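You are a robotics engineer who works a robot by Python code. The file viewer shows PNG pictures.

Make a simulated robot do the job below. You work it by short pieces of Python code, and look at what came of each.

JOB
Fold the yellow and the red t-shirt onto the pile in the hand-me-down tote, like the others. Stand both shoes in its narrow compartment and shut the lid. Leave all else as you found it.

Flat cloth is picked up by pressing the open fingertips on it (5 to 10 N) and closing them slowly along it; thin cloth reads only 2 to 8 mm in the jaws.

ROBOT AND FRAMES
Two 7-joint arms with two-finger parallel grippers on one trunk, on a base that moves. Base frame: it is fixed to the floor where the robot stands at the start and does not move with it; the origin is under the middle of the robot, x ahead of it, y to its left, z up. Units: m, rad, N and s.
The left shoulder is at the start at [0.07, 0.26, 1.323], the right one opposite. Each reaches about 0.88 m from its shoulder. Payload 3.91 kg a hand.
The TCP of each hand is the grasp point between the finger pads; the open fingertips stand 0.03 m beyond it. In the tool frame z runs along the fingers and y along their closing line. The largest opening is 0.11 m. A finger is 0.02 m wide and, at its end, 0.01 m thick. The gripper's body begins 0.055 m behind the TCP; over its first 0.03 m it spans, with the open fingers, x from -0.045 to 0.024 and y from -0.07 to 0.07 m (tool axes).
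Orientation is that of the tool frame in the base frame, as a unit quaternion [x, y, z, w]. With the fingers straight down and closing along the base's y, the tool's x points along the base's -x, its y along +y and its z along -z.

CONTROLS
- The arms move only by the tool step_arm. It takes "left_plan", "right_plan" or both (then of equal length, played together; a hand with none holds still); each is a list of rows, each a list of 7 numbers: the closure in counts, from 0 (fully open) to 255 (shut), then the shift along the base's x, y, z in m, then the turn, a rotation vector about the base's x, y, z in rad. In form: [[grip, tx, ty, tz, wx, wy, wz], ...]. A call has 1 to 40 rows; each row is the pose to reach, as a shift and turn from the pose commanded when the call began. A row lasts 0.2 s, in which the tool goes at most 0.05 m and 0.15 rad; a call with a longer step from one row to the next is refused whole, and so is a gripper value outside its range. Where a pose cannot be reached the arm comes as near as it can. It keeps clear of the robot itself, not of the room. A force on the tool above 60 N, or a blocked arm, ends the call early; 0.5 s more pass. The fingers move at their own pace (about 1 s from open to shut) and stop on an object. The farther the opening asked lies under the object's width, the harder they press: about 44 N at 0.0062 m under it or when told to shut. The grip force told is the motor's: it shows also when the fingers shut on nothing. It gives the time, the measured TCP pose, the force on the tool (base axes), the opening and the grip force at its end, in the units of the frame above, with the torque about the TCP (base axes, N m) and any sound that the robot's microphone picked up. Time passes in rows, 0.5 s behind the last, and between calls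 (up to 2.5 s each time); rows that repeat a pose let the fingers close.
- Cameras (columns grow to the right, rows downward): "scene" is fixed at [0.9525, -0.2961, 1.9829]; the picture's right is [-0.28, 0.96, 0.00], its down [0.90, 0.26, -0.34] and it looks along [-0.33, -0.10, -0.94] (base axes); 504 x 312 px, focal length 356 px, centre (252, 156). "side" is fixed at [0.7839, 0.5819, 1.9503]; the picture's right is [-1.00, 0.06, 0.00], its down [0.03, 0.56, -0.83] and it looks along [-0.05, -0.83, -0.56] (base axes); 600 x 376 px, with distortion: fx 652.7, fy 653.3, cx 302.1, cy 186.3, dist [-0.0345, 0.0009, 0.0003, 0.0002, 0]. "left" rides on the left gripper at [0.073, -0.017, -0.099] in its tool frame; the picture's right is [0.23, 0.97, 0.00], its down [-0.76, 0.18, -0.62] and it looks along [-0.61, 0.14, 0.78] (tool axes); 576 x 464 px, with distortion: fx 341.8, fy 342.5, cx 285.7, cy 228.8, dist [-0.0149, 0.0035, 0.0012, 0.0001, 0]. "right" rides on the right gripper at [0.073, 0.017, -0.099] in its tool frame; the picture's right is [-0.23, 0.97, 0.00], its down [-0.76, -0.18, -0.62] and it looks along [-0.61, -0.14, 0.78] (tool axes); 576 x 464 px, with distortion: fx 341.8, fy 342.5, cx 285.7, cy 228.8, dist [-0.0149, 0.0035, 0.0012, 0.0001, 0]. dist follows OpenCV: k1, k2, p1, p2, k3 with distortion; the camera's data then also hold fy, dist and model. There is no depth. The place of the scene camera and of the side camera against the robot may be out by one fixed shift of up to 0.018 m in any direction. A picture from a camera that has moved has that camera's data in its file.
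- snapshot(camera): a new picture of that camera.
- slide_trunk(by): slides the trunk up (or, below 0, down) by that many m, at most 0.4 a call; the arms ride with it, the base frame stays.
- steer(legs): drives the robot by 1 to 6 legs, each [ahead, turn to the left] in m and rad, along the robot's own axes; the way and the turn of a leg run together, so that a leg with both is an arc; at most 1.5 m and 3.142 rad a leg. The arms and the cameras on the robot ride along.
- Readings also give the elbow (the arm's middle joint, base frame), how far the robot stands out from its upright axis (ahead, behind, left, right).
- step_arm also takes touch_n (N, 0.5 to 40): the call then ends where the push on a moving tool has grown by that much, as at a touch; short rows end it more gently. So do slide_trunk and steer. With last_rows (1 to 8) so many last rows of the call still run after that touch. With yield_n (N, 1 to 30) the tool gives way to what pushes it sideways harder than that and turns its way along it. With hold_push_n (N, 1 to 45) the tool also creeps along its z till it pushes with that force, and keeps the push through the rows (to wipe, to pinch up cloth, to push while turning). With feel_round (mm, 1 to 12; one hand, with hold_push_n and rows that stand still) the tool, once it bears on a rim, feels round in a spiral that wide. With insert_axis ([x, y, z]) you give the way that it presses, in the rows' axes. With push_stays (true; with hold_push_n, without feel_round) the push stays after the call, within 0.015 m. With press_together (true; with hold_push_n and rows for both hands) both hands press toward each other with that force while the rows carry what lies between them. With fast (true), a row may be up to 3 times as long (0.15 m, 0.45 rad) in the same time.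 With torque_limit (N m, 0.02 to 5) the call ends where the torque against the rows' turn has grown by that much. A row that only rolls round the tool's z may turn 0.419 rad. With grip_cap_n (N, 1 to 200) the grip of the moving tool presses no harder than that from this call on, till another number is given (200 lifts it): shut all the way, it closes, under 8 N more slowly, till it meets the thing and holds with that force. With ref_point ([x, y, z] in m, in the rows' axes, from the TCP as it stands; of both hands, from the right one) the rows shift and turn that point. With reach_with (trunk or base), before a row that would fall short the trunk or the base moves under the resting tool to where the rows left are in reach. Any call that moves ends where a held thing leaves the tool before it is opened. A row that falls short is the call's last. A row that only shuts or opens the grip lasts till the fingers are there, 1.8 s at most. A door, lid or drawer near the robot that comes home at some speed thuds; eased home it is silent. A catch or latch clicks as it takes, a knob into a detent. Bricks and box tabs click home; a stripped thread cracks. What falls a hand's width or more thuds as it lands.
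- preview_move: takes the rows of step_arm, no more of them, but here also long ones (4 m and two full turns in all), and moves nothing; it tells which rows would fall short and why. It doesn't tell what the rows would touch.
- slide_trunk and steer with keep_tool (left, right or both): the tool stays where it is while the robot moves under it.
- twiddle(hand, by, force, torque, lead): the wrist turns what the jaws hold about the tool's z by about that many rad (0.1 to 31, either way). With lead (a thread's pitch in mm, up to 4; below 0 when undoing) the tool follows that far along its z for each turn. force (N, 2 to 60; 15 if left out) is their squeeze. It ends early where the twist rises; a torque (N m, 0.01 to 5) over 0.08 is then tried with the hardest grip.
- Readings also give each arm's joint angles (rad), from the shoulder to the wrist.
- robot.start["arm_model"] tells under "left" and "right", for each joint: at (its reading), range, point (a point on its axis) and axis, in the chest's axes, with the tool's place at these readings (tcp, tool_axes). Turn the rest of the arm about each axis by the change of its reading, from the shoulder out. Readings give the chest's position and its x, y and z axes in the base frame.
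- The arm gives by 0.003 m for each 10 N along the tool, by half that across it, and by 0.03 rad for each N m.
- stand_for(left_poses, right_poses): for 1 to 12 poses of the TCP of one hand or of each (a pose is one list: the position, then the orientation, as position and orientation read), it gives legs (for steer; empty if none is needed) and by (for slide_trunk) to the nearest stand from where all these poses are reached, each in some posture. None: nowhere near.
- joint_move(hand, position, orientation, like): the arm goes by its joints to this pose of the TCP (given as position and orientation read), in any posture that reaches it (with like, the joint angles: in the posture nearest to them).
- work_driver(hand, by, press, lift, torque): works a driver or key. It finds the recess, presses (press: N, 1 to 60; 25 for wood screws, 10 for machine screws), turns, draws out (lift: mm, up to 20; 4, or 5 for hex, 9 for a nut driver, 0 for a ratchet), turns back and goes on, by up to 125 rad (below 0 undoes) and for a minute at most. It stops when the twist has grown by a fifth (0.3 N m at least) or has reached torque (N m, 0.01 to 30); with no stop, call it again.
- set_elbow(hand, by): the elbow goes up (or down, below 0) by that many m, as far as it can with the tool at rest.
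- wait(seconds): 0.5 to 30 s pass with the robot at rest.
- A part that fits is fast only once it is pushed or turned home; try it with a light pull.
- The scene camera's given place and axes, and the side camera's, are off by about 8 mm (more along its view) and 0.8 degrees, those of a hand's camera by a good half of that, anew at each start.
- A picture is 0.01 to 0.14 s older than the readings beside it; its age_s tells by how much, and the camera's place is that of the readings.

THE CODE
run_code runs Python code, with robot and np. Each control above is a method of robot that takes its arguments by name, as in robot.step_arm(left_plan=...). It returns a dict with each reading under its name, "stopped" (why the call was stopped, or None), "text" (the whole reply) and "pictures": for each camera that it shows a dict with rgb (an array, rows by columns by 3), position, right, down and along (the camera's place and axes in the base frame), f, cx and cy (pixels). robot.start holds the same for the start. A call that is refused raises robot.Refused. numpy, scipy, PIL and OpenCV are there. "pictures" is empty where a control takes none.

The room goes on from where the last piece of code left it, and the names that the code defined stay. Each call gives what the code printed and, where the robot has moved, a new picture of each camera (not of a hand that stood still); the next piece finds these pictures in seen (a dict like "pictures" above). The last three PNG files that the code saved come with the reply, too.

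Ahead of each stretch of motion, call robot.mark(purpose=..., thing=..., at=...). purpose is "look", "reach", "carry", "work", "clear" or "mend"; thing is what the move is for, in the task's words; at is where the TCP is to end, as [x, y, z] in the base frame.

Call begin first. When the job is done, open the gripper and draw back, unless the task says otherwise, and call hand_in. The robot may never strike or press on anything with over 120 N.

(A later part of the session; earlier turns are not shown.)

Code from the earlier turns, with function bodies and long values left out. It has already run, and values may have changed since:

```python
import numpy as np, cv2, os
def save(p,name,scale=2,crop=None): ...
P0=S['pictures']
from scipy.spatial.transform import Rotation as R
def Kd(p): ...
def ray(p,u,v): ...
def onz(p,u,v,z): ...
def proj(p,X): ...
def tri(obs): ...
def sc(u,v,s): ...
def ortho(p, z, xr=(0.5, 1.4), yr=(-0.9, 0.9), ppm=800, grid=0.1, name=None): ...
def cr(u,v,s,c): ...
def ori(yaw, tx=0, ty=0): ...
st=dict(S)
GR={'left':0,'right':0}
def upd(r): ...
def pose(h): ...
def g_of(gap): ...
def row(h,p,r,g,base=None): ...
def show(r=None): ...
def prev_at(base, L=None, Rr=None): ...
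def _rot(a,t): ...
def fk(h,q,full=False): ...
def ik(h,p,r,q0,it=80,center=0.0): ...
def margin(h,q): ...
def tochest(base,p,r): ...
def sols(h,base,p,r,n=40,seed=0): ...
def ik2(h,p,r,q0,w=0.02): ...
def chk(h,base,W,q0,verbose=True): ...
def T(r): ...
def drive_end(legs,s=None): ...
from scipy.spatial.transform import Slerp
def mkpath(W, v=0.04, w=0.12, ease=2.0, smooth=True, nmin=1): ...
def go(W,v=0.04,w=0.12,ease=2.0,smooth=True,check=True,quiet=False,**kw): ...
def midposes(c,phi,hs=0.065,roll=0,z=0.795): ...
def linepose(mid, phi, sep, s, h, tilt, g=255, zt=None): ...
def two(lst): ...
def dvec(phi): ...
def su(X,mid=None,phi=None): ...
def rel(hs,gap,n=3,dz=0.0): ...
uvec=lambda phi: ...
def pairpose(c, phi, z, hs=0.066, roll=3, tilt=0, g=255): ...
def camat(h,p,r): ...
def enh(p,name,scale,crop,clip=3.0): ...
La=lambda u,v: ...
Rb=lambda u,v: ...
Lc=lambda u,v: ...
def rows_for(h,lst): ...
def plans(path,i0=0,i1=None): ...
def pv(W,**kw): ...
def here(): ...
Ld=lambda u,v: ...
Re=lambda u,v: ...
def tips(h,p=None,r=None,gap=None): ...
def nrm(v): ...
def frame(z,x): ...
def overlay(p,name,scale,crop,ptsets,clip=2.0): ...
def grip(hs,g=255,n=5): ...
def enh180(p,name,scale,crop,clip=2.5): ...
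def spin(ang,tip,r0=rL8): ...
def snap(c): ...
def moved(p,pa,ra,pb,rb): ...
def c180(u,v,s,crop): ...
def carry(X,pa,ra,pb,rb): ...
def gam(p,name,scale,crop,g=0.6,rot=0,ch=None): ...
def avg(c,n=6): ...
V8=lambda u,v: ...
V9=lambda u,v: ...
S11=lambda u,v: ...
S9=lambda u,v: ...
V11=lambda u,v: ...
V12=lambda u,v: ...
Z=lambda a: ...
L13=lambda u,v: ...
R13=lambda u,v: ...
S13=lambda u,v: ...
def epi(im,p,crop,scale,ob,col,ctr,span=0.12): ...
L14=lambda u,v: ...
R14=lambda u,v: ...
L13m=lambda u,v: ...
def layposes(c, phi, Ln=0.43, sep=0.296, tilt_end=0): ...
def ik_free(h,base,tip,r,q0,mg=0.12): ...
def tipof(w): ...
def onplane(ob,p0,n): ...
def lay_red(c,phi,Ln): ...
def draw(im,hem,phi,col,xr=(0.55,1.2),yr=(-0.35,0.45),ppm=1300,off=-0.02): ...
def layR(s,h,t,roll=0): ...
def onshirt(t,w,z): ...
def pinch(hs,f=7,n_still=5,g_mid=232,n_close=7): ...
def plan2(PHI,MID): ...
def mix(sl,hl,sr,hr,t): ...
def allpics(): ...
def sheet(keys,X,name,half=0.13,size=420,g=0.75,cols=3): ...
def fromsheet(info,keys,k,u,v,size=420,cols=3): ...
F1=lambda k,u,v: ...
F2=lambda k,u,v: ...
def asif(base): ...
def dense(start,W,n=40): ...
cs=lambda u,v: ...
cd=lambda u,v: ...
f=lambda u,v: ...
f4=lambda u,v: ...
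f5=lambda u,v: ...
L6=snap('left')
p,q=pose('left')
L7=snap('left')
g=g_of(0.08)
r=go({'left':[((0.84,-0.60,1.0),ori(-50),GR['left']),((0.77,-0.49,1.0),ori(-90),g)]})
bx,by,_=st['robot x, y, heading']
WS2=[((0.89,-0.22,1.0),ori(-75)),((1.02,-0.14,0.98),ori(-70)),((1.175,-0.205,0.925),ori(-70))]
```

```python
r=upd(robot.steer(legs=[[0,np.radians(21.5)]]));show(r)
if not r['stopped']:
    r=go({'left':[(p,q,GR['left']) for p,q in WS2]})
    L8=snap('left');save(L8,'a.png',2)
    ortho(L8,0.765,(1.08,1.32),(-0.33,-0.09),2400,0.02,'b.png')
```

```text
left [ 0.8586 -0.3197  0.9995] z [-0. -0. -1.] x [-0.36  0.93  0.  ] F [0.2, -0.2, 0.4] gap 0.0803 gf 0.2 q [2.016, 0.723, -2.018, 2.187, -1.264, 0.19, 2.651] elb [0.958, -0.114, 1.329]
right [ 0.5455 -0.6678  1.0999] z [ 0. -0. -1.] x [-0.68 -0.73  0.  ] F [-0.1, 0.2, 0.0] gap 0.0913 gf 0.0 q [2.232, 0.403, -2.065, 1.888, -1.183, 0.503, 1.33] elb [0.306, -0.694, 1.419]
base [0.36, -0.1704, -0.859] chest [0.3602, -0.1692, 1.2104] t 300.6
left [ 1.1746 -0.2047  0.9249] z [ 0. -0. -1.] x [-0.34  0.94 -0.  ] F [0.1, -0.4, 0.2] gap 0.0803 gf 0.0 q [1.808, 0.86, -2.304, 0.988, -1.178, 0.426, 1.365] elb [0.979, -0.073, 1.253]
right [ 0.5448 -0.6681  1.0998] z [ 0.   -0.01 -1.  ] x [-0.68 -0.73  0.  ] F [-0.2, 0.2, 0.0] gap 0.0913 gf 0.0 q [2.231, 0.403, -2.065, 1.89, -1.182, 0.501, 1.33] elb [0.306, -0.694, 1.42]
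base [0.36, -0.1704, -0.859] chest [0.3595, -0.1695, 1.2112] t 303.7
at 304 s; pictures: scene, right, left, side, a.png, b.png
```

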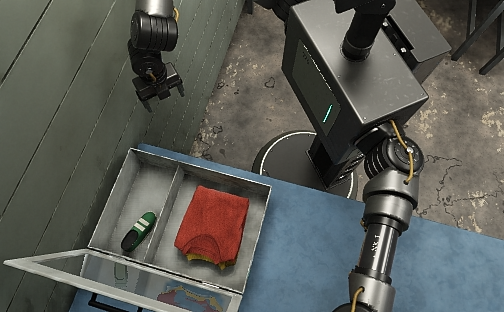

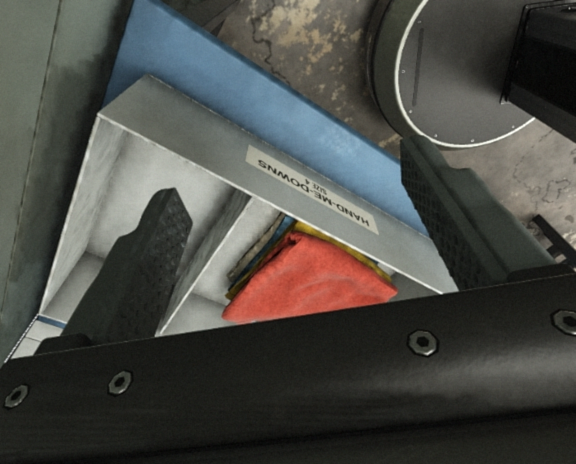

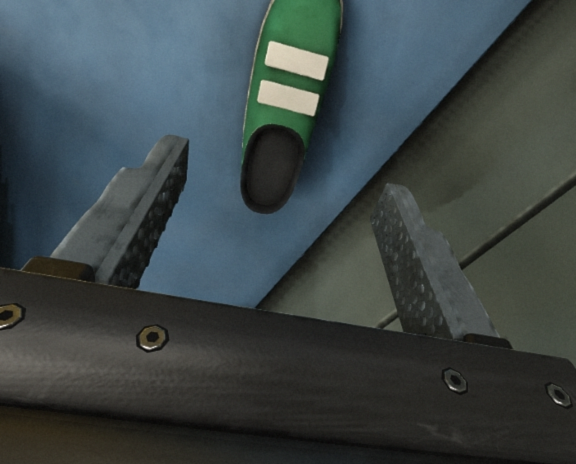

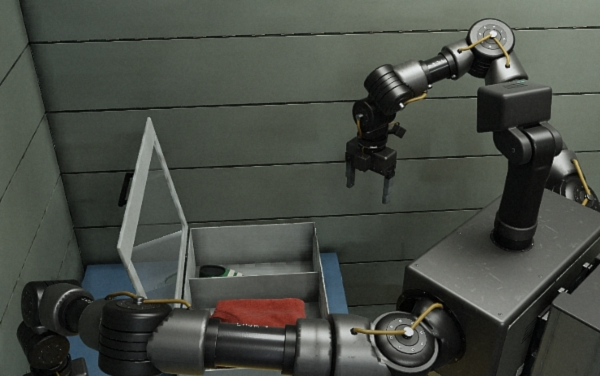

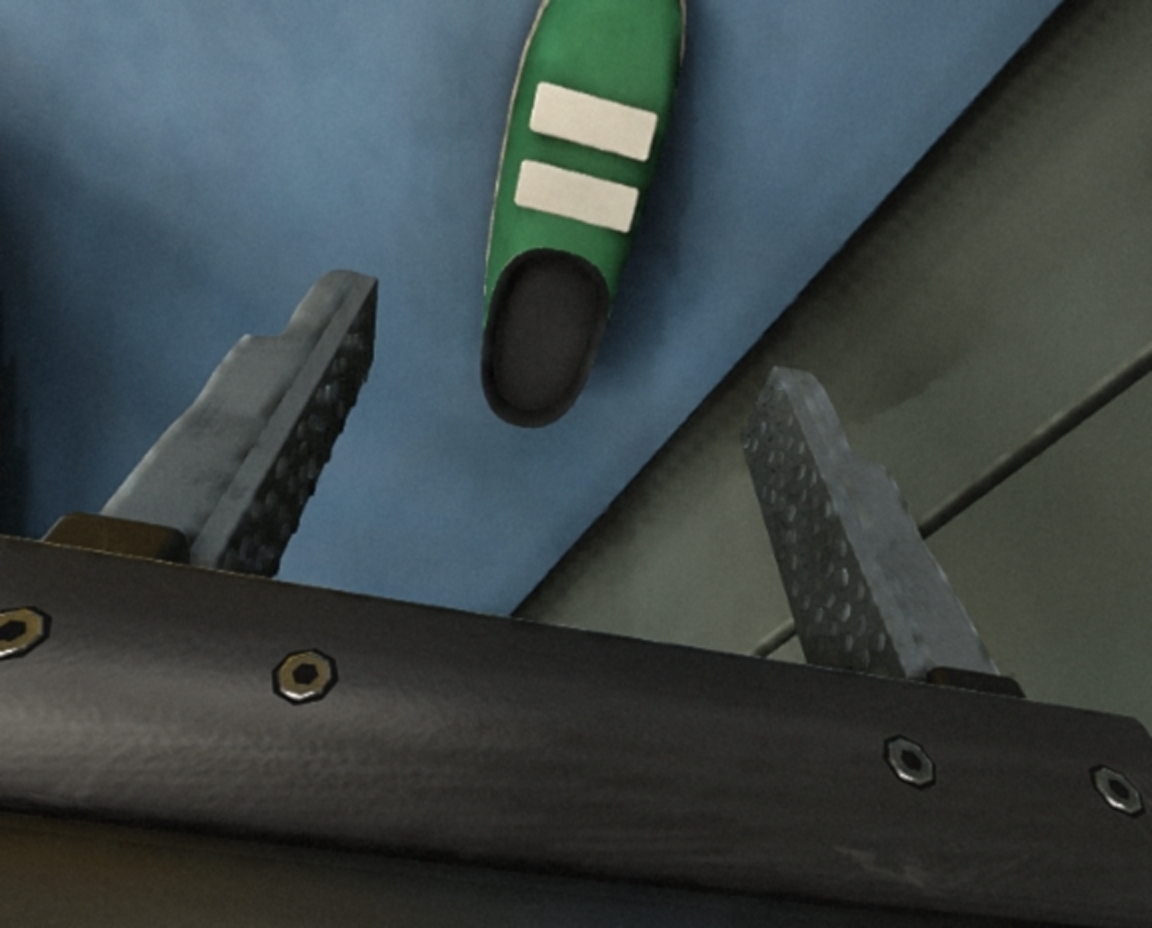

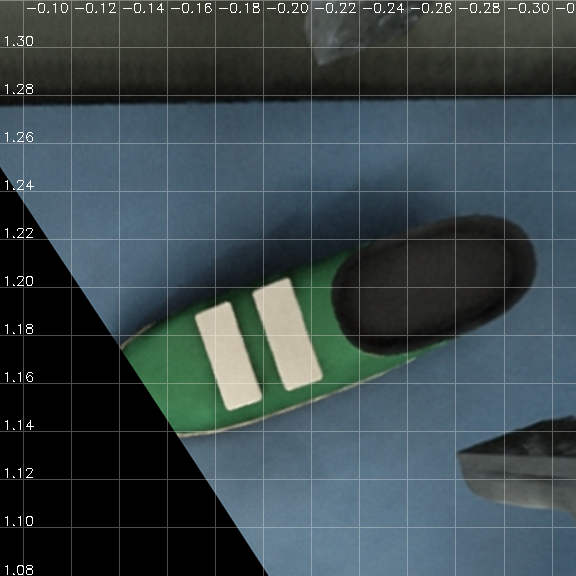

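```python
f8=lambda u,v:(L8,)+cr(u,v,2,(0,0))
sf=onz(*f8(593,121),0.811);sr=onz(*f8(576,196),0.817);ho=onz(*f8(530,427),0.822)
ax=nrm(np.r_[(ho-sf)[:2],0]);yw2=np.degrees(np.arctan2(ax[1],ax[0]));gp=sr+0.0257*ax;print(sf,sr,ho,yw2,gp)
assert abs(yw2+70)<5 and np.linalg.norm(gp[:2]-[1.183,-0.217])<0.012
yw2=yw2-0.5
r=go({'left':[((gp[0],gp[1],0.865),ori(yw2),GR['left']),((gp[0],gp[1],0.821),ori(yw2),g_of(0.072))]},v=0.03)
if not r['stopped']:
    r=upd(robot.step_arm(left_plan=[[255,0,0,0,0,0,0]],grip_cap_n=30));GR['left']=255;show(r)
G2=pose('left');L9=snap('left');save(L9,'a.png',2)
```

```text
[ 1.16458507 -0.17732129  0.811     ] [ 1.17108277 -0.19604181  0.817     ] [ 1.20164561 -0.27278304  0.822     ] -68.78259411817939 [ 1.1803838  -0.21999971  0.817     ]
left [ 1.1804 -0.2209  0.8211] z [-0.  0. -1.] x [-0.35  0.94  0.  ] F [-0.2, -0.4, 0.6] gap 0.0733 gf 0.1 q [1.497, 0.744, -2.201, 0.71, -1.047, 0.457, 1.328] elb [0.974, -0.12, 1.172]
right [ 0.545  -0.6684  1.0997] z [ 0. -0. -1.] x [-0.68 -0.73  0.  ] F [-0.2, 0.2, -0.2] gap 0.0913 gf 0.0 q [2.229, 0.403, -2.065, 1.89, -1.182, 0.499, 1.332] elb [0.306, -0.695, 1.42]
base [0.36, -0.1704, -0.859] chest [0.3597, -0.1698, 1.2119] t 305.3
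left [ 1.1806 -0.2206  0.8209] z [-0.  0. -1.] x [-0.36  0.93  0.  ] F [0.3, -1.0, 1.0] gap 0.0374 gf 27.7 q [1.496, 0.744, -2.197, 0.709, -1.049, 0.456, 1.33] elb [0.974, -0.12, 1.172]
right [ 0.5448 -0.6685  1.0996] z [ 0. -0. -1.] x [-0.68 -0.73  0.  ] F [-0.4, 0.2, -0.1] gap 0.0913 gf 0.0 q [2.229, 0.403, -2.065, 1.89, -1.182, 0.499, 1.332] elb [0.306, -0.695, 1.42]
base [0.36, -0.1704, -0.861] chest [0.3596, -0.1699, 1.2119] t 308.0
at 308 s; pictures: scene, left, side, a.png
```

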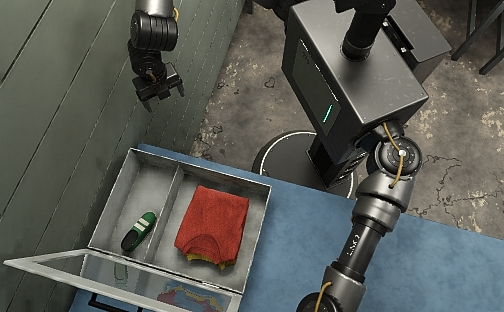

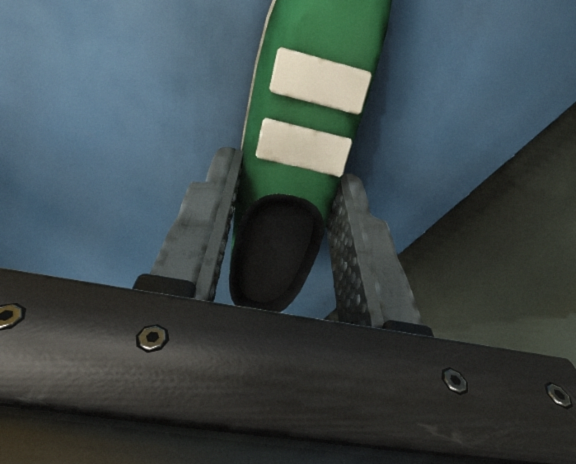

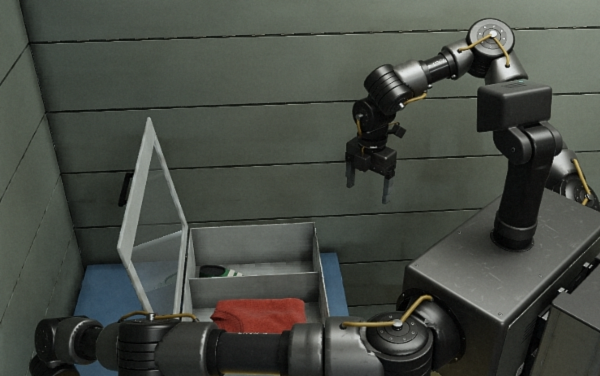

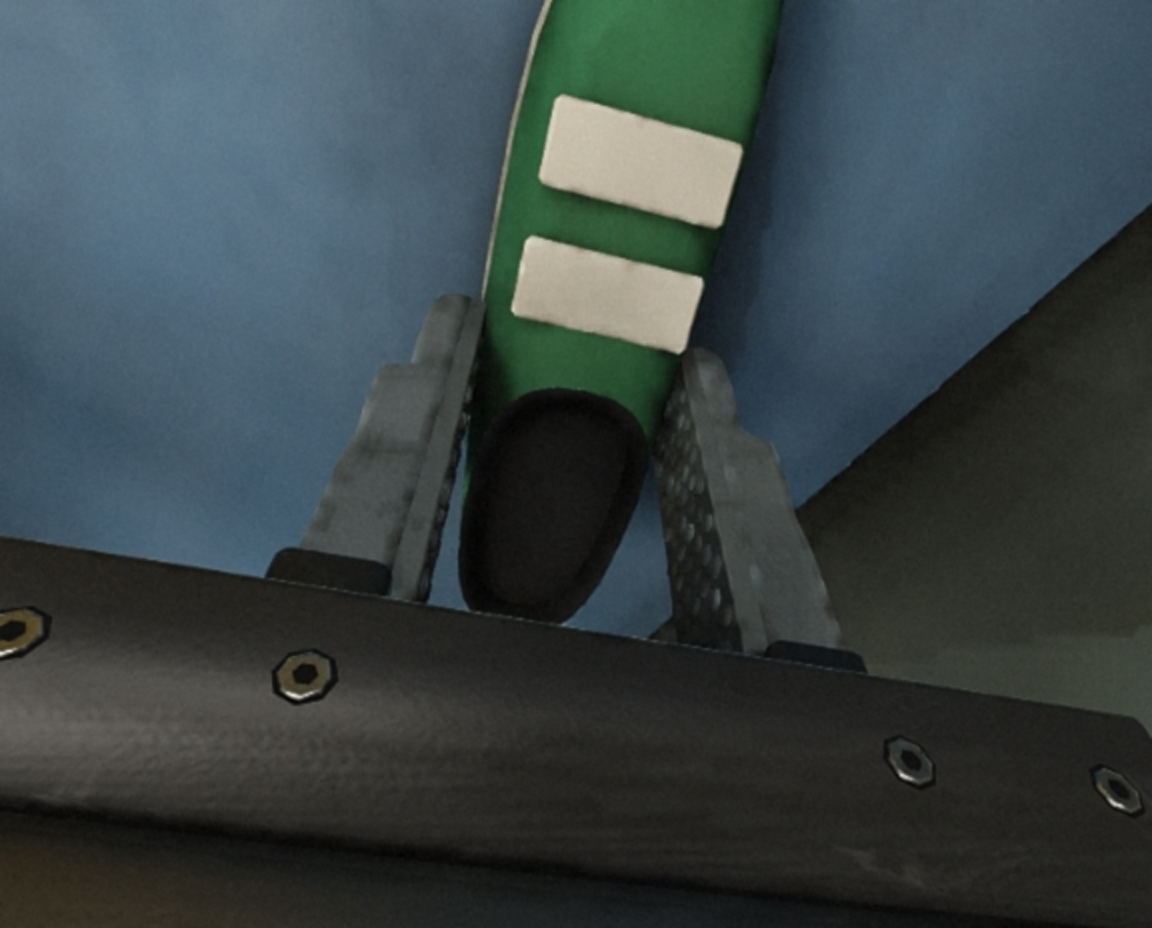

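```python
robot.mark(purpose='carry',thing='shoe',at=[0.74,-0.697,0.829])
r=go({'left':[((1.17,-0.21,0.89),ori(yw2),255),((1.03,-0.145,0.975),ori(-80),255),((0.885,-0.24,1.0),ori(-110),255),((0.855,-0.46,1.01),ori(-150),255)]})
L10=snap('left');save(L10,'a.png',1.6)
f7=lambda u,v:(L7,)+cr(u,v,1.6,(0,0))
print('hinge',tri([f7(543,426),f5(526,417),f4(790,536)]))
c=P0['left']
pp,rr=np.array([1.1746,-0.2047,0.9249]),ori(-70)
for uv in ((377,278),(215,568),(330,272),(283,335),(243,335),(190,410),(100,515)):
    o,d=ray(*f8(*uv));o=rr.inv().apply(o-pp);d=rr.inv().apply(d)
    print(uv,(o+d*(0.01-o[0])/d[0]).round(4))
```

```text
left [ 0.8541 -0.4595  1.0096] z [ 0.  0. -1.] x [0.87 0.5  0.  ] F [0.0, -0.1, -0.8] gap 0.0374 gf 27.6 q [1.993, 0.37, -2.068, 1.719, -1.182, 0.34, 1.127] elb [0.907, -0.235, 1.346]
right [ 0.5449 -0.6682  1.0998] z [ 0.   -0.01 -1.  ] x [-0.68 -0.73  0.  ] F [-0.3, 0.0, -0.1] gap 0.0913 gf 0.0 q [2.232, 0.401, -2.065, 1.888, -1.183, 0.503, 1.33] elb [0.306, -0.694, 1.419]
base [0.36, -0.1704, -0.859] chest [0.3596, -0.1696, 1.2104] t 312.3
hinge (array([ 0.9914, -0.6617,  0.9073]), [0.0004, 0.0014, 0.0017])
(377, 278) [ 0.01   -0.0408  0.0276]
(215, 568) [ 0.01   -0.0416 -0.048 ]
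(330, 272) [ 0.01   -0.0494  0.026 ]
(283, 335) [ 0.01   -0.05    0.0008]
(243, 335) [ 0.01   -0.0555 -0.0015]
(190, 410) [ 0.01   -0.0549 -0.0222]
(100, 515) [ 0.01   -0.0559 -0.0431]
at 312 s; pictures: scene, left, side, a.png
```

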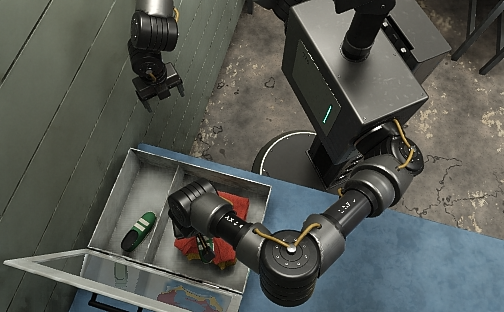

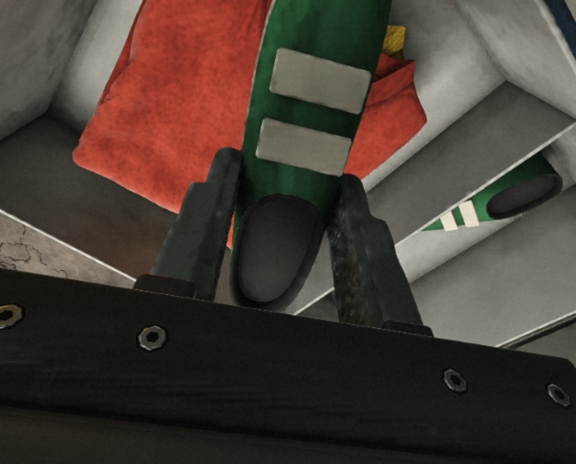

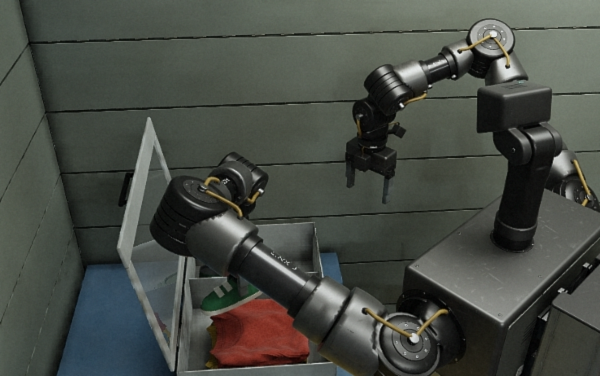

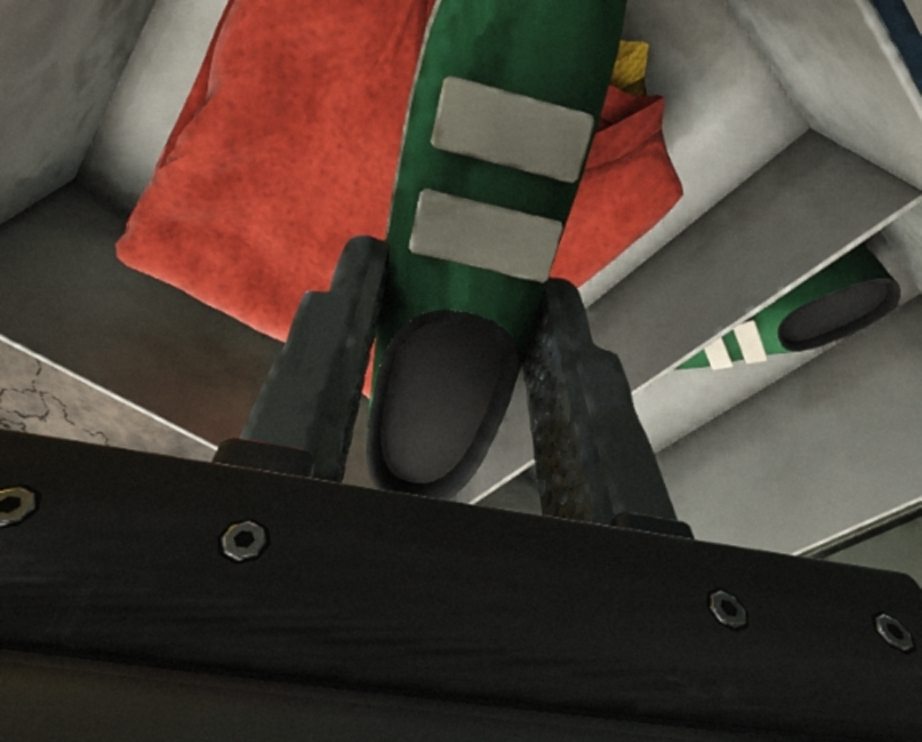

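```python
HG=np.array([0.991,0.906]);BAR=np.array([1.081,1.191])
def lidpose(dth,lean,yaw,side=0,y=-0.535,bar=None,off=0.012):
    # dth: degrees closed so far; lean>0: wrist toward +x; side>0: wrist toward +y
    bar=BAR if bar is None else bar
    v=bar-HG;a=np.arctan2(v[1],v[0])+np.radians(dth);b=HG+np.linalg.norm(v)*np.array([np.cos(a),np.sin(a)])
    r=R.from_euler('y',lean,degrees=True)*R.from_euler('x',-side,degrees=True)*ori(yaw)
    return np.array([b[0],y,b[1]])-off*r.apply([0,0,1]),r
print(lidpose(0,12,-90,10)[1].apply([0,0,1]),lidpose(100,-20,-90,10)[0])
bx,by,_=st['robot x, y, heading']
for hd in (-66,-72,-78):
  for dz in (0.12,0.2):
    for yaw,side in ((-90,0),(-90,15),(-270,0)):
        b=(bx,by,hd,dz);s0=asif(b)['left']
        p0,r0=lidpose(0,12,yaw,side)
        W=[((0.85,-0.56,1.25),ori((-150+yaw)/2)),(p0-0.09*r0.apply([0,0,1]),r0),(p0,r0)]+[lidpose(t,12-0.4*t,yaw,side) for t in (25,50,75,100)]
        W,ks=dense(s0,W,40)
        print(hd,dz,yaw,side,ks,prev_at(b,W)['text'][:170])
```

```text
[-0.20475305 -0.17364818 -0.96328734] [ 0.69065957 -0.53291622  0.95624797]
-66 0.12 -90 0 [ 9.5 18.5 21.7 26.2 30.8 35.4 40. ] left hand would fall short: row 15, 16, 17, 18, 19, 20, 21, 22, 23 (row 15: joint 3, 5 at its end (1 is at the shoulder); short by 0.032 m and 0.052 rad; another posture 
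-66 0.12 -90 15 [ 9.5 18.6 21.7 26.3 30.9 35.4 40. ] left hand would fall short: row 17, 18, 19, 37, 38, 39, 40 (row 17: joint 3, 5 at its end (1 is at the shoulder); short by 0.01 m and 0.035 rad; another posture of the ar
-66 0.12 -270 0 [ 8.2 19.9 22.8 27.1 31.4 35.7 40. ] left hand would fall short: row 15, 16, 17, 18, 19, 20, 21, 22, 23, 24 (row 15: joint 3, 5 at its end (1 is at the shoulder); short by 0.011 m and 0.035 rad; another post
-66 0.2 -90 0 [ 9.5 18.5 21.7 26.2 30.8 35.4 40. ] left hand would fall short: row 16, 17, 18, 19, 20, 21, 22 (row 16: joint 3, 5 at its end (1 is at the shoulder); short by 0.017 m and 0.035 rad; another posture of the a
-66 0.2 -90 15 [ 9.5 18.6 21.7 26.3 30.9 35.4 40. ] every row is in reach
-66 0.2 -270 0 [ 8.2 19.9 22.8 27.1 31.4 35.7 40. ] left hand would fall short: row 17, 18, 19, 20, 21, 22, 23 (row 17: joint 3, 5 at its end (1 is at the shoulder); short by 0.019 m and 0.087 rad; another posture of the a
-72 0.12 -90 0 [10.4 19.1 22.2 26.7 31.1 35.6 40. ] left hand would fall short: row 15, 16, 17, 18, 19, 20, 21, 22, 23, 38, 39, 40 (row 15: joint 3, 5 at its end (1 is at the shoulder); short by 0.005 m and 0.017 rad; the 
-72 0.12 -90 15 [10.4 19.2 22.2 26.7 31.1 35.6 40. ] left hand would fall short: row 18, 19, 36, 37, 38, 39, 40 (row 18: joint 3, 5 at its end (1 is at the shoulder); short by 0.012 m and 0.035 rad; another posture of the a
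-72 0.12 -270 0 [ 7.3 19.3 22.3 26.7 31.2 35.6 40. ] left hand would fall short: row 14, 15, 16, 17, 18, 19, 20, 21, 22, 23 (row 14: joint 3, 5 at its end (1 is at the shoulder); short by 0.009 m and 0.035 rad; another post
-72 0.2 -90 0 [10.4 19.1 22.2 26.7 31.1 35.6 40. ] left hand would fall short: row 17, 18, 19, 20, 21 (row 17: joint 3, 5 at its end (1 is at the shoulder); short by 0.012 m and 0.017 rad; another posture of the arm reach
-72 0.2 -90 15 [10.4 19.2 22.2 26.7 31.1 35.6 40. ] left hand would fall short: row 36, 37, 38, 39, 40 (row 36: joint 5, 7 at its end (1 is at the shoulder); short by 0.009 m and 0.017 rad; another posture of the arm reach
-72 0.2 -270 0 [ 7.3 19.3 22.3 26.7 31.2 35.6 40. ] left hand would fall short: row 17, 18, 19, 20, 21, 22 (row 17: joint 3, 5 at its end (1 is at the shoulder); short by 0.017 m and 0.087 rad; another posture of the arm r
-78 0.12 -90 0 [11.3 19.7 22.7 27.  31.4 35.7 40. ] left hand would fall short: row 15, 16, 17, 18, 19, 20, 21, 22, 23, 37, 38, 39, 40 (row 15: joint 3, 5 at its end (1 is at the shoulder); short by 0.009 m and 0.017 rad; 
-78 0.12 -90 15 [11.3 19.8 22.8 27.1 31.4 35.7 40. ] left hand would fall short: row 17, 18, 19, 20, 35, 36, 37, 38, 39, 40 (row 17: joint 3, 5 at its end (1 is at the shoulder); short by 0.037 m and 0.07 rad; another postu
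-78 0.12 -270 0 [ 8.2 19.9 22.8 27.1 31.4 35.7 40. ] left hand would fall short: row 14, 15, 16, 17, 18, 19, 20, 21, 22, 23, 24 (row 14: joint 3, 5 at its end (1 is at the shoulder); short by 0.02 m and 0.07 rad; another po
-78 0.2 -90 0 [11.3 19.7 22.7 27.  31.4 35.7 40. ] left hand would fall short: row 18, 19, 20, 21, 37, 38, 39, 40 (row 18: joint 3, 5 at its end (1 is at the shoulder); short by 0.028 m and 0.07 rad; the last pose is in r
-78 0.2 -90 15 [11.3 19.8 22.8 27.1 31.4 35.7 40. ] left hand would fall short: row 35, 36, 37, 38, 39, 40 (row 35: joint 3, 7 at its end (1 is at the shoulder); short by 0.008 m and 0.017 rad; another posture of the arm r
-78 0.2 -270 0 [ 7.5 19.4 22.4 26.8 31.2 35.6 40. ] left hand would fall short: row 17, 18, 19, 20, 21 (row 17: joint 3, 5 at its end (1 is at the shoulder); short by 0.018 m and 0.087 rad; another posture of the arm reach
at 312 s; pictures: scene, side
```

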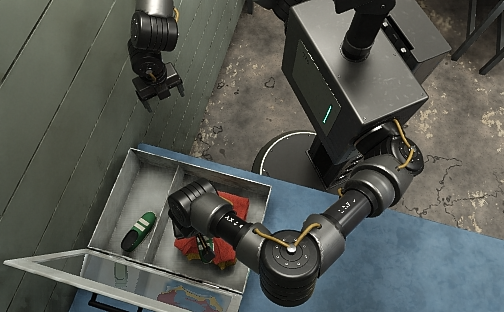

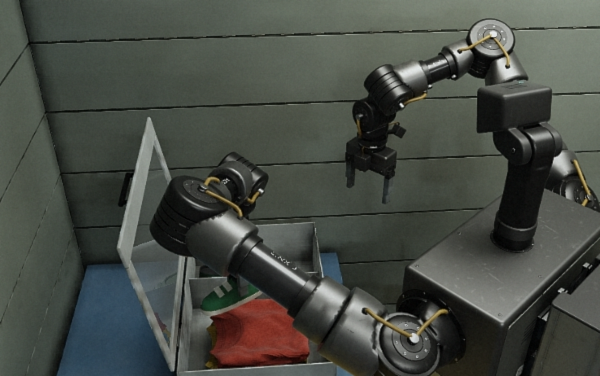

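```python
for hd in (-64,-67,-70,-73):
    b=(bx,by,hd,0);s0=asif(b)['left']
    W,ks=dense(s0,[((0.74,-0.697,0.99),ori(-195)),((0.74,-0.697,0.82),ori(-195))],20)
    print(hd,'shoe',prev_at(b,W)['text'][:100])
    for yaw,side,k in ((-90,15,0.25),(-90,20,0.25),(-270,15,0.4),(-270,20,0.4)):
        b=(bx,by,hd,0.2);s0=asif(b)['left']
        p0,r0=lidpose(0,12,yaw,side)
        W=[((0.85,-0.56,1.25),ori((-150+yaw)/2)),(p0-0.08*r0.apply([0,0,1]),r0),(p0,r0)]+[lidpose(t,12-k*t,yaw,side) for t in (25,50,75,102)]
        W,ks=dense(s0,W,40)
        print('   ',yaw,side,prev_at(b,W)['text'][:150])
```

```text
-64 shoe every row is in reach
    -90 15 every row is in reach
    -90 20 every row is in reach
    -270 15 every row is in reach
    -270 20 every row is in reach
-67 shoe every row is in reach
    -90 15 every row is in reach
    -90 20 every row is in reach
    -270 15 every row is in reach
    -270 20 every row is in reach
-70 shoe every row is in reach
    -90 15 every row is in reach
    -90 20 every row is in reach
    -270 15 every row is in reach
    -270 20 every row is in reach
-73 shoe every row is in reach
    -90 15 every row is in reach
    -90 20 every row is in reach
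    -270 15 every row is in reach
    -270 20 every row is in reach
at 312 s; pictures: scene, side
```

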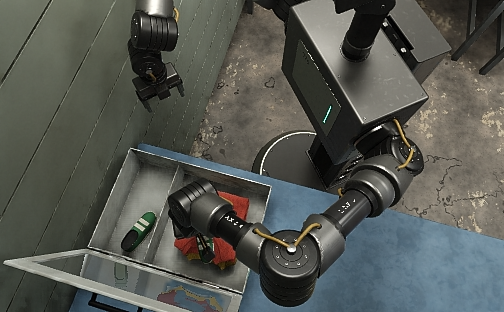

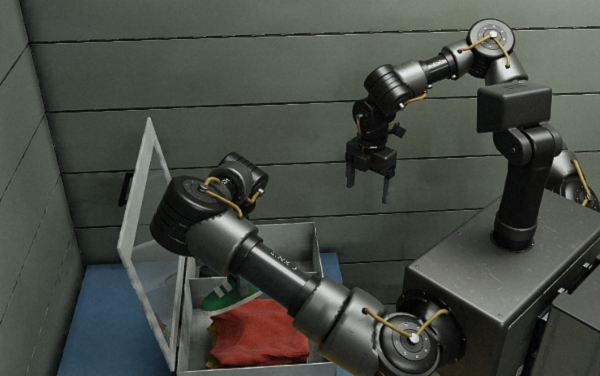

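```python
r=upd(robot.steer(legs=[[0,np.radians(-21)]]));show(r)
if not r['stopped']:
    r=go({'left':[((0.742,-0.695,0.985),ori(-194),255)]})
    L11=snap('left');save(L11,'a.png',1.6)
    ortho(L11,0.902,(0.62,0.86),(-0.82,-0.58),2400,0.02,'b.png')
    S2=avg('scene',4);gam(S2,'c.png',6,(70,130,200,280),0.7)
```

```text
left [ 0.7246 -0.6116  1.0099] z [ 0.  0. -1.] x [0.99 0.17 0.  ] F [0.0, -0.1, -0.5] gap 0.0374 gf 27.7 q [1.993, 0.374, -2.068, 1.719, -1.182, 0.34, 1.127] elb [0.852, -0.418, 1.346]
right [ 0.3621 -0.7019  1.0992] z [ 0. -0. -1.] x [-0.89 -0.45  0.  ] F [-0.2, 0.0, -0.1] gap 0.0913 gf 0.1 q [2.231, 0.403, -2.063, 1.89, -1.183, 0.503, 1.332] elb [0.129, -0.644, 1.419]
base [0.3574, -0.1689, -1.208] chest [0.3585, -0.1703, 1.2104] t 314.2
left [ 0.743  -0.6941  0.9846] z [-0. -0. -1.] x [ 0.97 -0.24 -0.  ] F [0.0, 0.0, -0.6] gap 0.0374 gf 27.9 q [1.916, 0.188, -2.217, 1.276, -1.103, 0.487, 0.492] elb [0.798, -0.464, 1.321]
right [ 0.3631 -0.7015  1.0994] z [ 0. -0. -1.] x [-0.89 -0.45  0.  ] F [-0.2, 0.2, 0.1] gap 0.0913 gf 0.1 q [2.231, 0.403, -2.063, 1.89, -1.183, 0.503, 1.332] elb [0.129, -0.644, 1.419]
base [0.3574, -0.1689, -1.208] chest [0.3596, -0.1699, 1.2104] t 315.9
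at 316 s; pictures: scene, right, left, side, a.png, b.png, c.png
```

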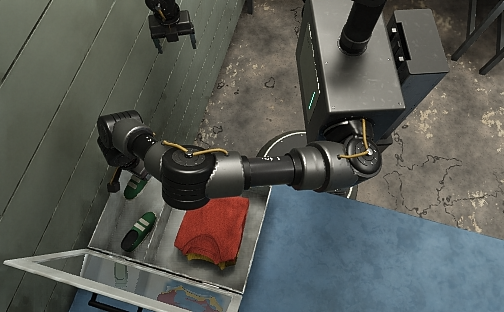

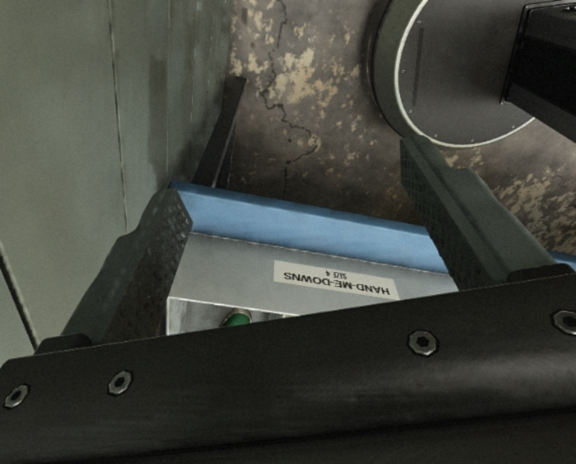

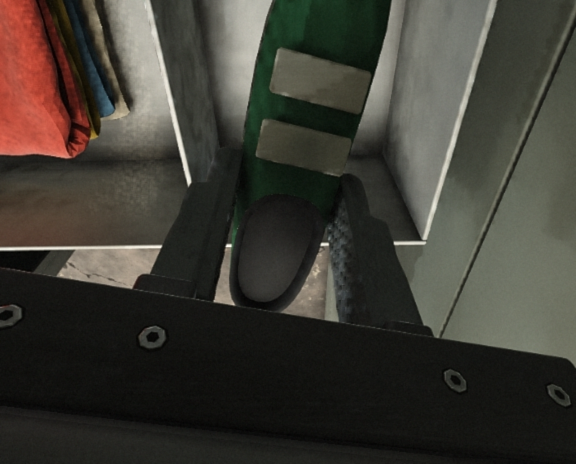

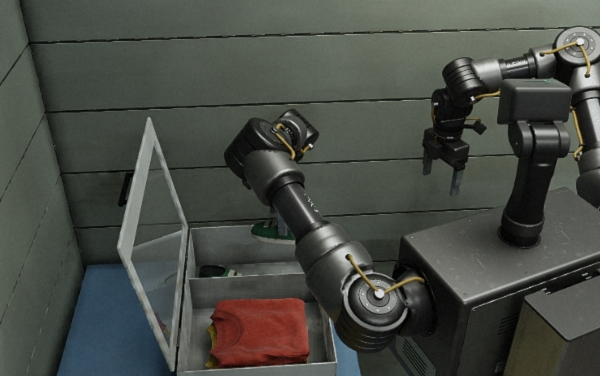

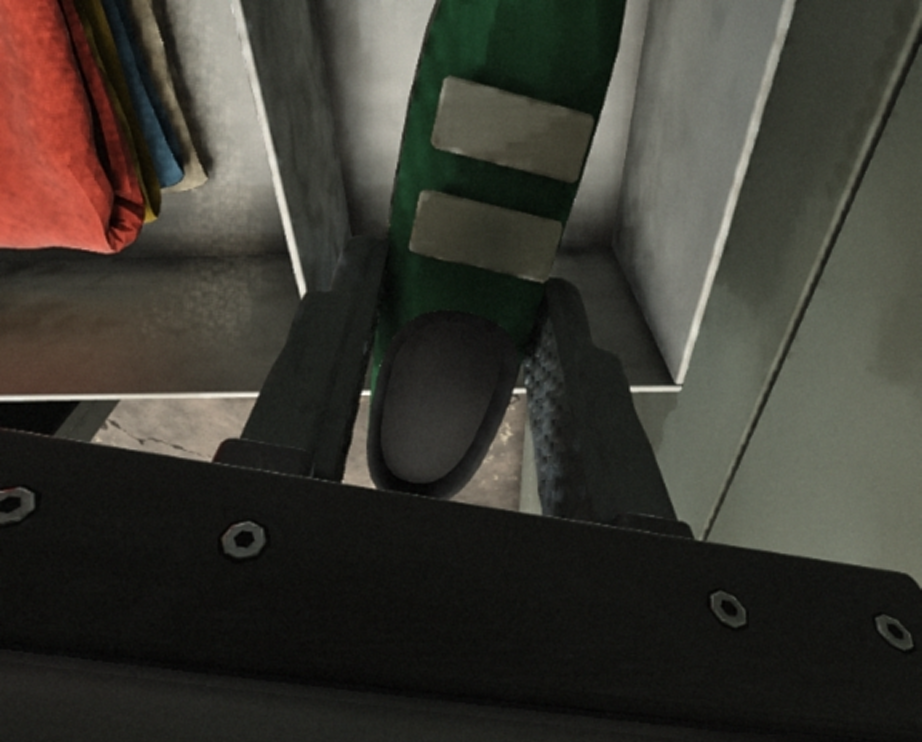

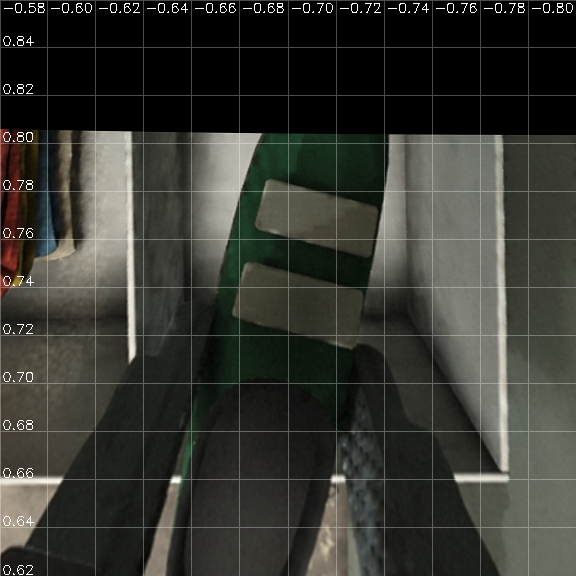

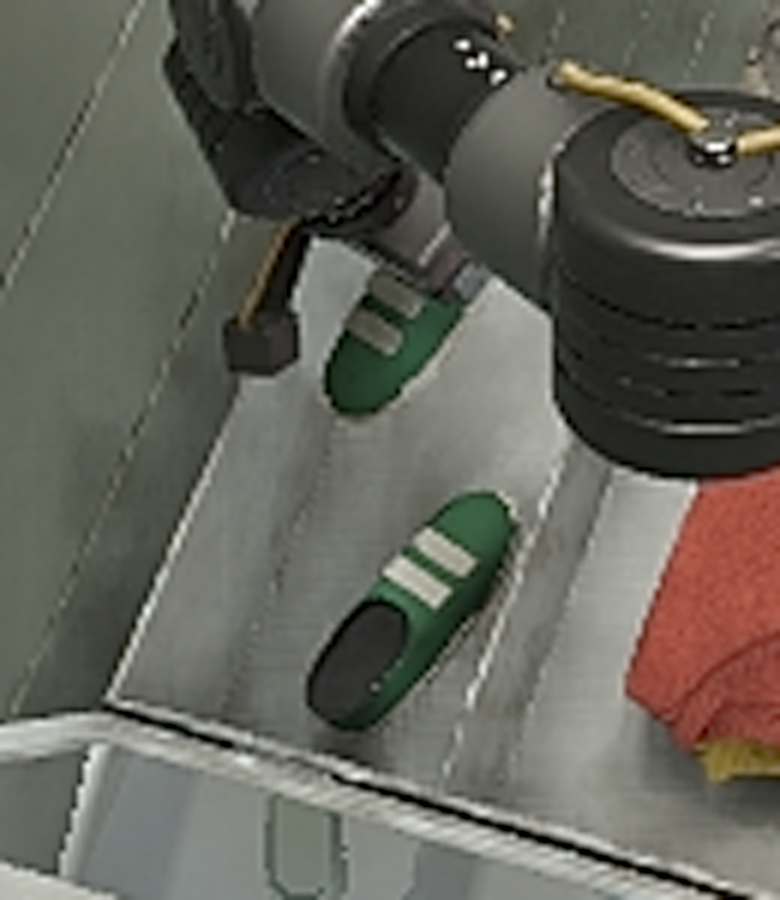

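```python
r=go({'left':[((0.742,-0.702,0.95),ori(-194),255),((0.742,-0.702,0.838),ori(-194),255)]},v=0.03)
if not r['stopped']:
    p,q=pose('left')
    r=upd(robot.step_arm(left_plan=[row('left',(0.742,-0.702,z),ori(-194),255) for z in np.linspace(p[2],0.82,6)[1:]],touch_n=2.5));show(r)
```

```text
left [ 0.7421 -0.7023  0.8381] z [ 0.  0. -1.] x [ 0.97 -0.25  0.  ] F [0.2, 0.1, -0.5] gap 0.0374 gf 27.1 q [1.606, 0.134, -2.197, 1.056, -1.033, 0.319, 0.389] elb [0.786, -0.488, 1.205]
right [ 0.3628 -0.7017  1.0995] z [ 0.   -0.01 -1.  ] x [-0.89 -0.45  0.  ] F [-0.1, 0.1, -0.1] gap 0.0913 gf 0.0 q [2.232, 0.403, -2.063, 1.89, -1.183, 0.503, 1.332] elb [0.129, -0.644, 1.419]
base [0.3574, -0.1689, -1.208] chest [0.3592, -0.1701, 1.2103] t 317.7
STOPPED stopped in row 4 (left hand): the force on the tool changed by as much as was asked; the commanded pose now lies on the row's line, as far along as the tool got
left [ 0.7418 -0.7026  0.8296] z [-0. -0. -1.] x [ 0.97 -0.24 -0.  ] F [0.0, -0.2, -0.4] gap 0.0374 gf 27.6 q [1.587, 0.133, -2.194, 1.038, -1.023, 0.318, 0.389] elb [0.785, -0.488, 1.198]
right [ 0.3631 -0.7015  1.0994] z [ 0. -0. -1.] x [-0.89 -0.45  0.  ] F [-0.2, 0.3, 0.1] gap 0.0913 gf 0.0 q [2.232, 0.403, -2.063, 1.89, -1.183, 0.503, 1.332] elb [0.129, -0.644, 1.419]
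base [0.3574, -0.1689, -1.208] chest [0.3595, -0.17, 1.2102] t 319.1
at 319 s; pictures: scene, left, side
```

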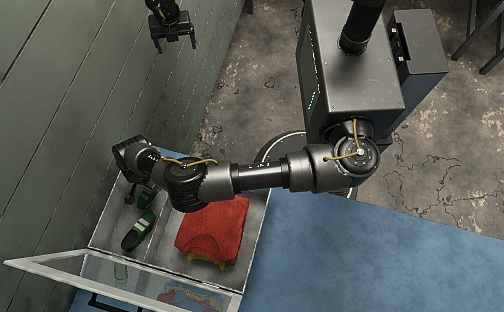

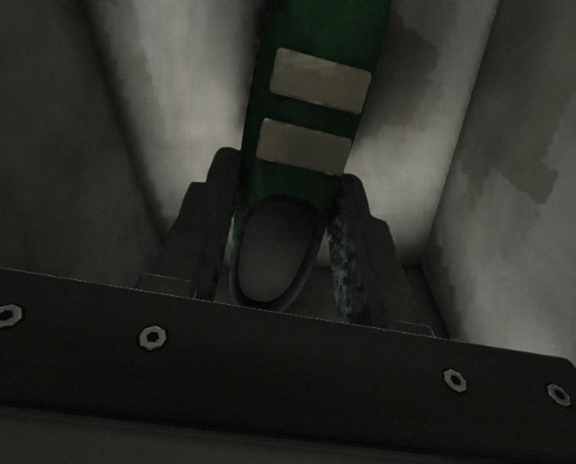

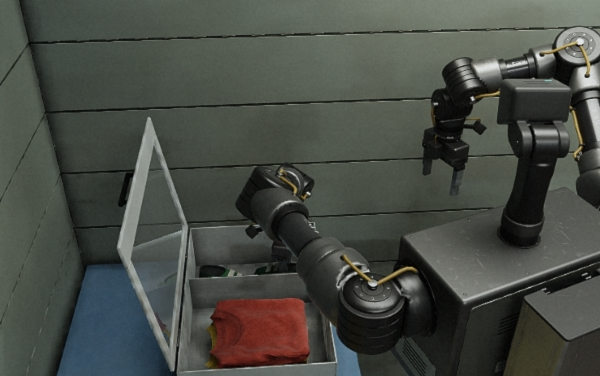

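```python
robot.mark(purpose='clear',thing='shoe',at=[0.742,-0.702,1.03])
r=rel(['left'],0.064,n=3,dz=-0.001)
r=upd(robot.slide_trunk(by=0.2));show(r)
L12=snap('left');save(L12,'a.png',1.6)
S3=avg('scene',4);gam(S3,'b.png',5,(70,130,290,312),0.8)
```

```text
left [ 0.7418 -0.7028  1.0277] z [-0.01 -0.   -1.  ] x [ 0.97 -0.24 -0.01] F [0.5, -0.3, 0.5] gap 0.0636 gf 0.1 q [1.587, 0.133, -2.201, 1.038, -1.014, 0.321, 0.393] elb [0.785, -0.488, 1.398]
right [ 0.3636 -0.7022  1.2985] z [ 0. -0. -1.] x [-0.89 -0.45  0.  ] F [-0.3, 0.2, 0.0] gap 0.0913 gf 0.0 q [2.231, 0.401, -2.065, 1.89, -1.182, 0.501, 1.332] elb [0.13, -0.644, 1.619]
base [0.3574, -0.1689, -1.208] chest [0.3596, -0.1706, 1.4102] t 323.2
at 323 s; pictures: scene, right, left, side, a.png, b.png
```

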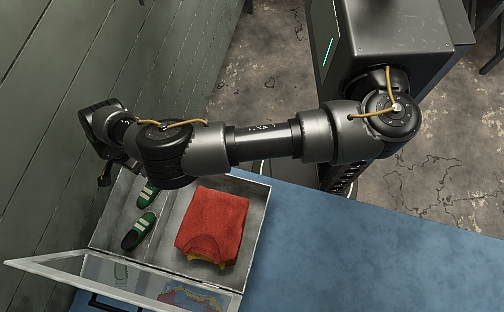

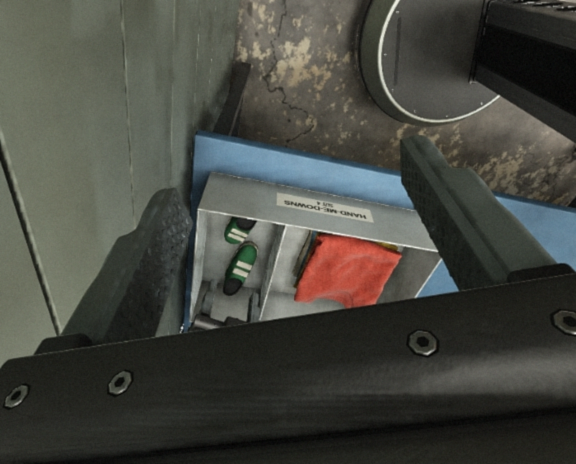

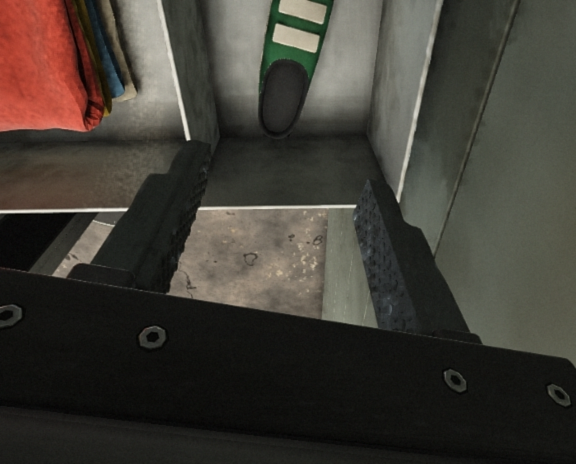

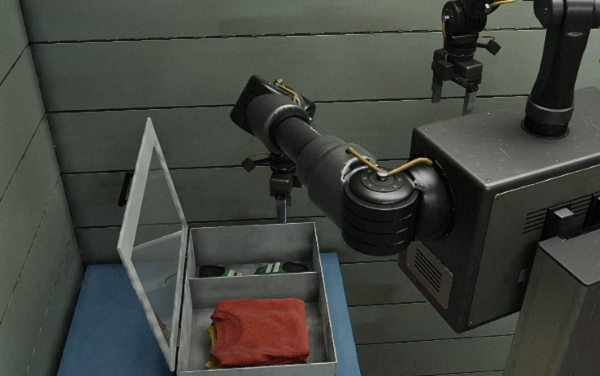

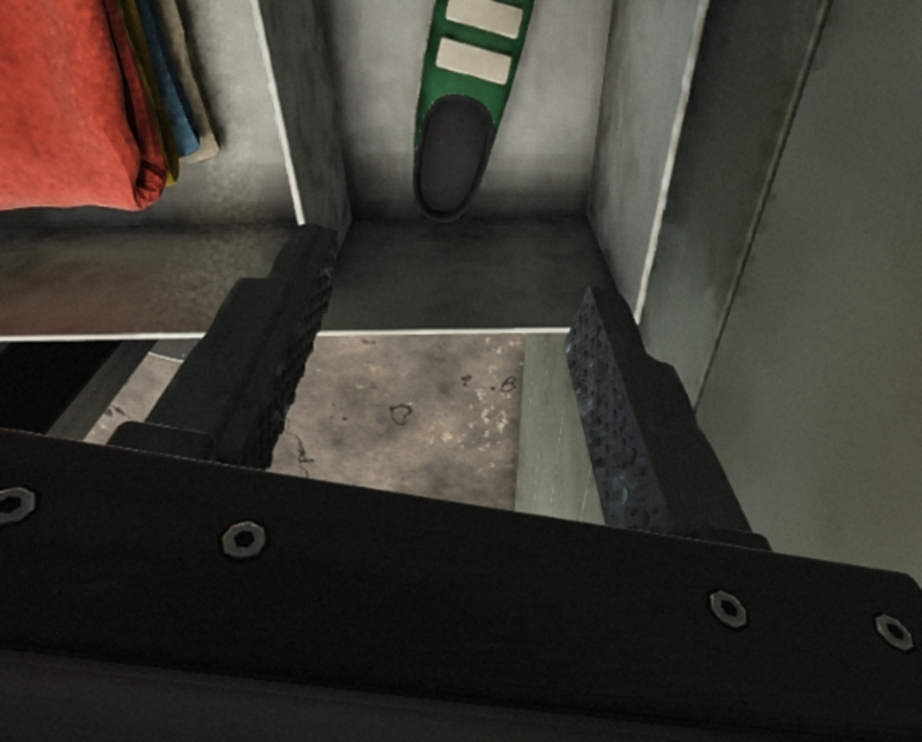

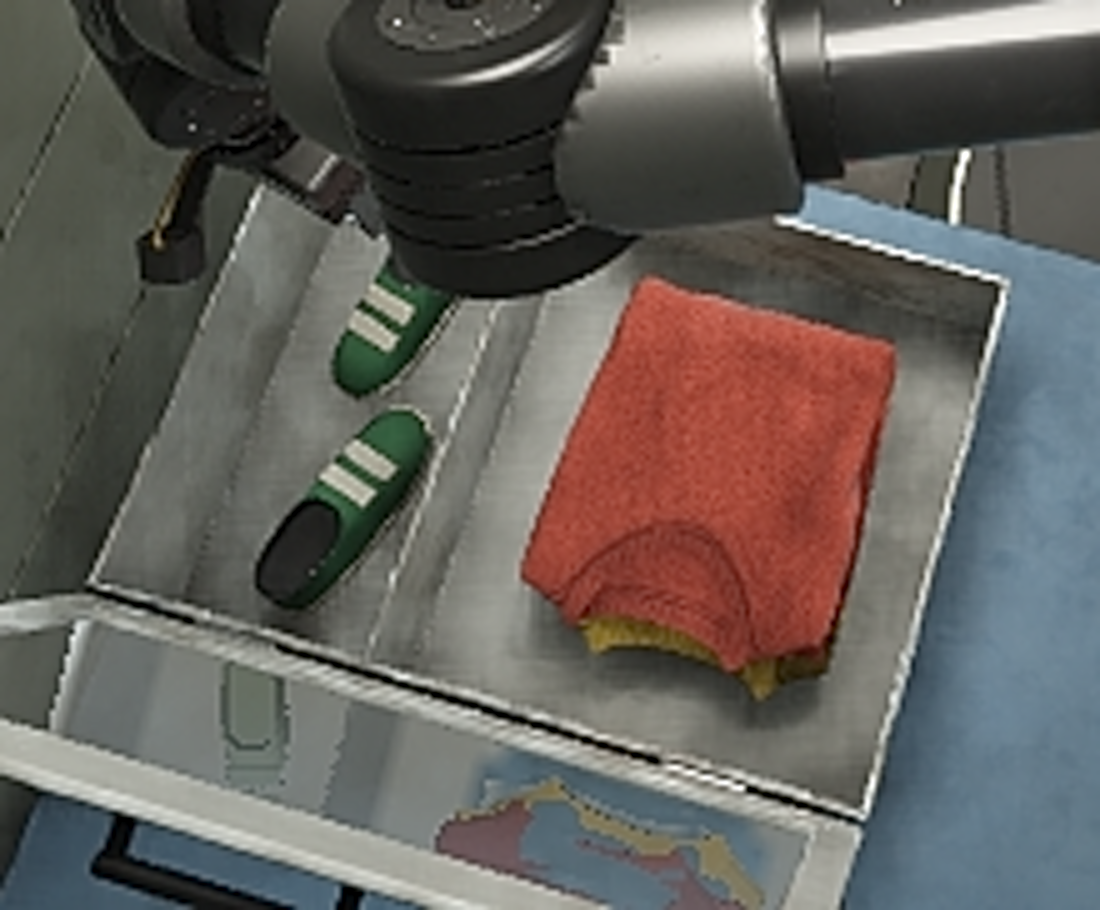

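```python
YT=1.1
E1=np.array([np.cos(np.radians(YT)),np.sin(np.radians(YT)),0]);E2=np.array([-E1[1],E1[0],0]);E3=np.array([0,0,1.])
H0=np.array([0.9914,-0.6617,0.9068])
def lidpose(dth,lean,bar,yaw=-270,side=15,off=0.012):
    b=H0+R.from_rotvec(-np.radians(dth)*E2).apply(np.array(bar)-H0)
    r=R.from_euler('z',YT,degrees=True)*R.from_euler('y',lean,degrees=True)*R.from_euler('x',-side,degrees=True)*ori(yaw)
    return b-off*r.apply([0,0,1]),r
bar0=np.array([1.081,-0.54,1.191])
p0,r0=lidpose(0,14,bar0);ph=p0-0.08*r0.apply([0,0,1]);print(p0,ph,lidpose(100,-20,bar0)[0])
robot.mark(purpose='reach',thing='lid',at=[float(v) for v in p0.round(3)])
g=g_of(0.024)
rm=Slerp([0,1],R.concatenate([pose('left')[1],r0]))
r=go({'left':[((0.85,-0.63,1.21),rm(0.45),g_of(0.045)),((0.98,-0.56,1.29),rm(0.8),g),(ph,r0,g)]})
L13=avg('left',3);save(L13,'a.png',2)
```

```text
[ 1.083744   -0.53684091  1.2022468 ] [ 1.10203735 -0.51578032  1.2772255 ] [ 0.68928429 -0.54441492  0.95886462]
left [ 1.1024 -0.5148  1.2779] z [-0.23 -0.26 -0.94] x [ 0.08 -0.96  0.25] F [0.3, 0.1, -0.3] gap 0.0234 gf 0.1 q [2.101, 0.829, -2.454, 0.859, -1.229, 0.887, -1.827] elb [0.963, -0.278, 1.527]
right [ 0.3632 -0.7014  1.2994] z [ 0. -0. -1.] x [-0.89 -0.45  0.  ] F [0.0, 0.0, 0.2] gap 0.0913 gf 0.0 q [2.231, 0.403, -2.065, 1.89, -1.182, 0.501, 1.332] elb [0.129, -0.644, 1.619]
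base [0.3574, -0.1689, -1.208] chest [0.3597, -0.1698, 1.4107] t 326.9
at 327 s; pictures: scene, left, side, a.png
```

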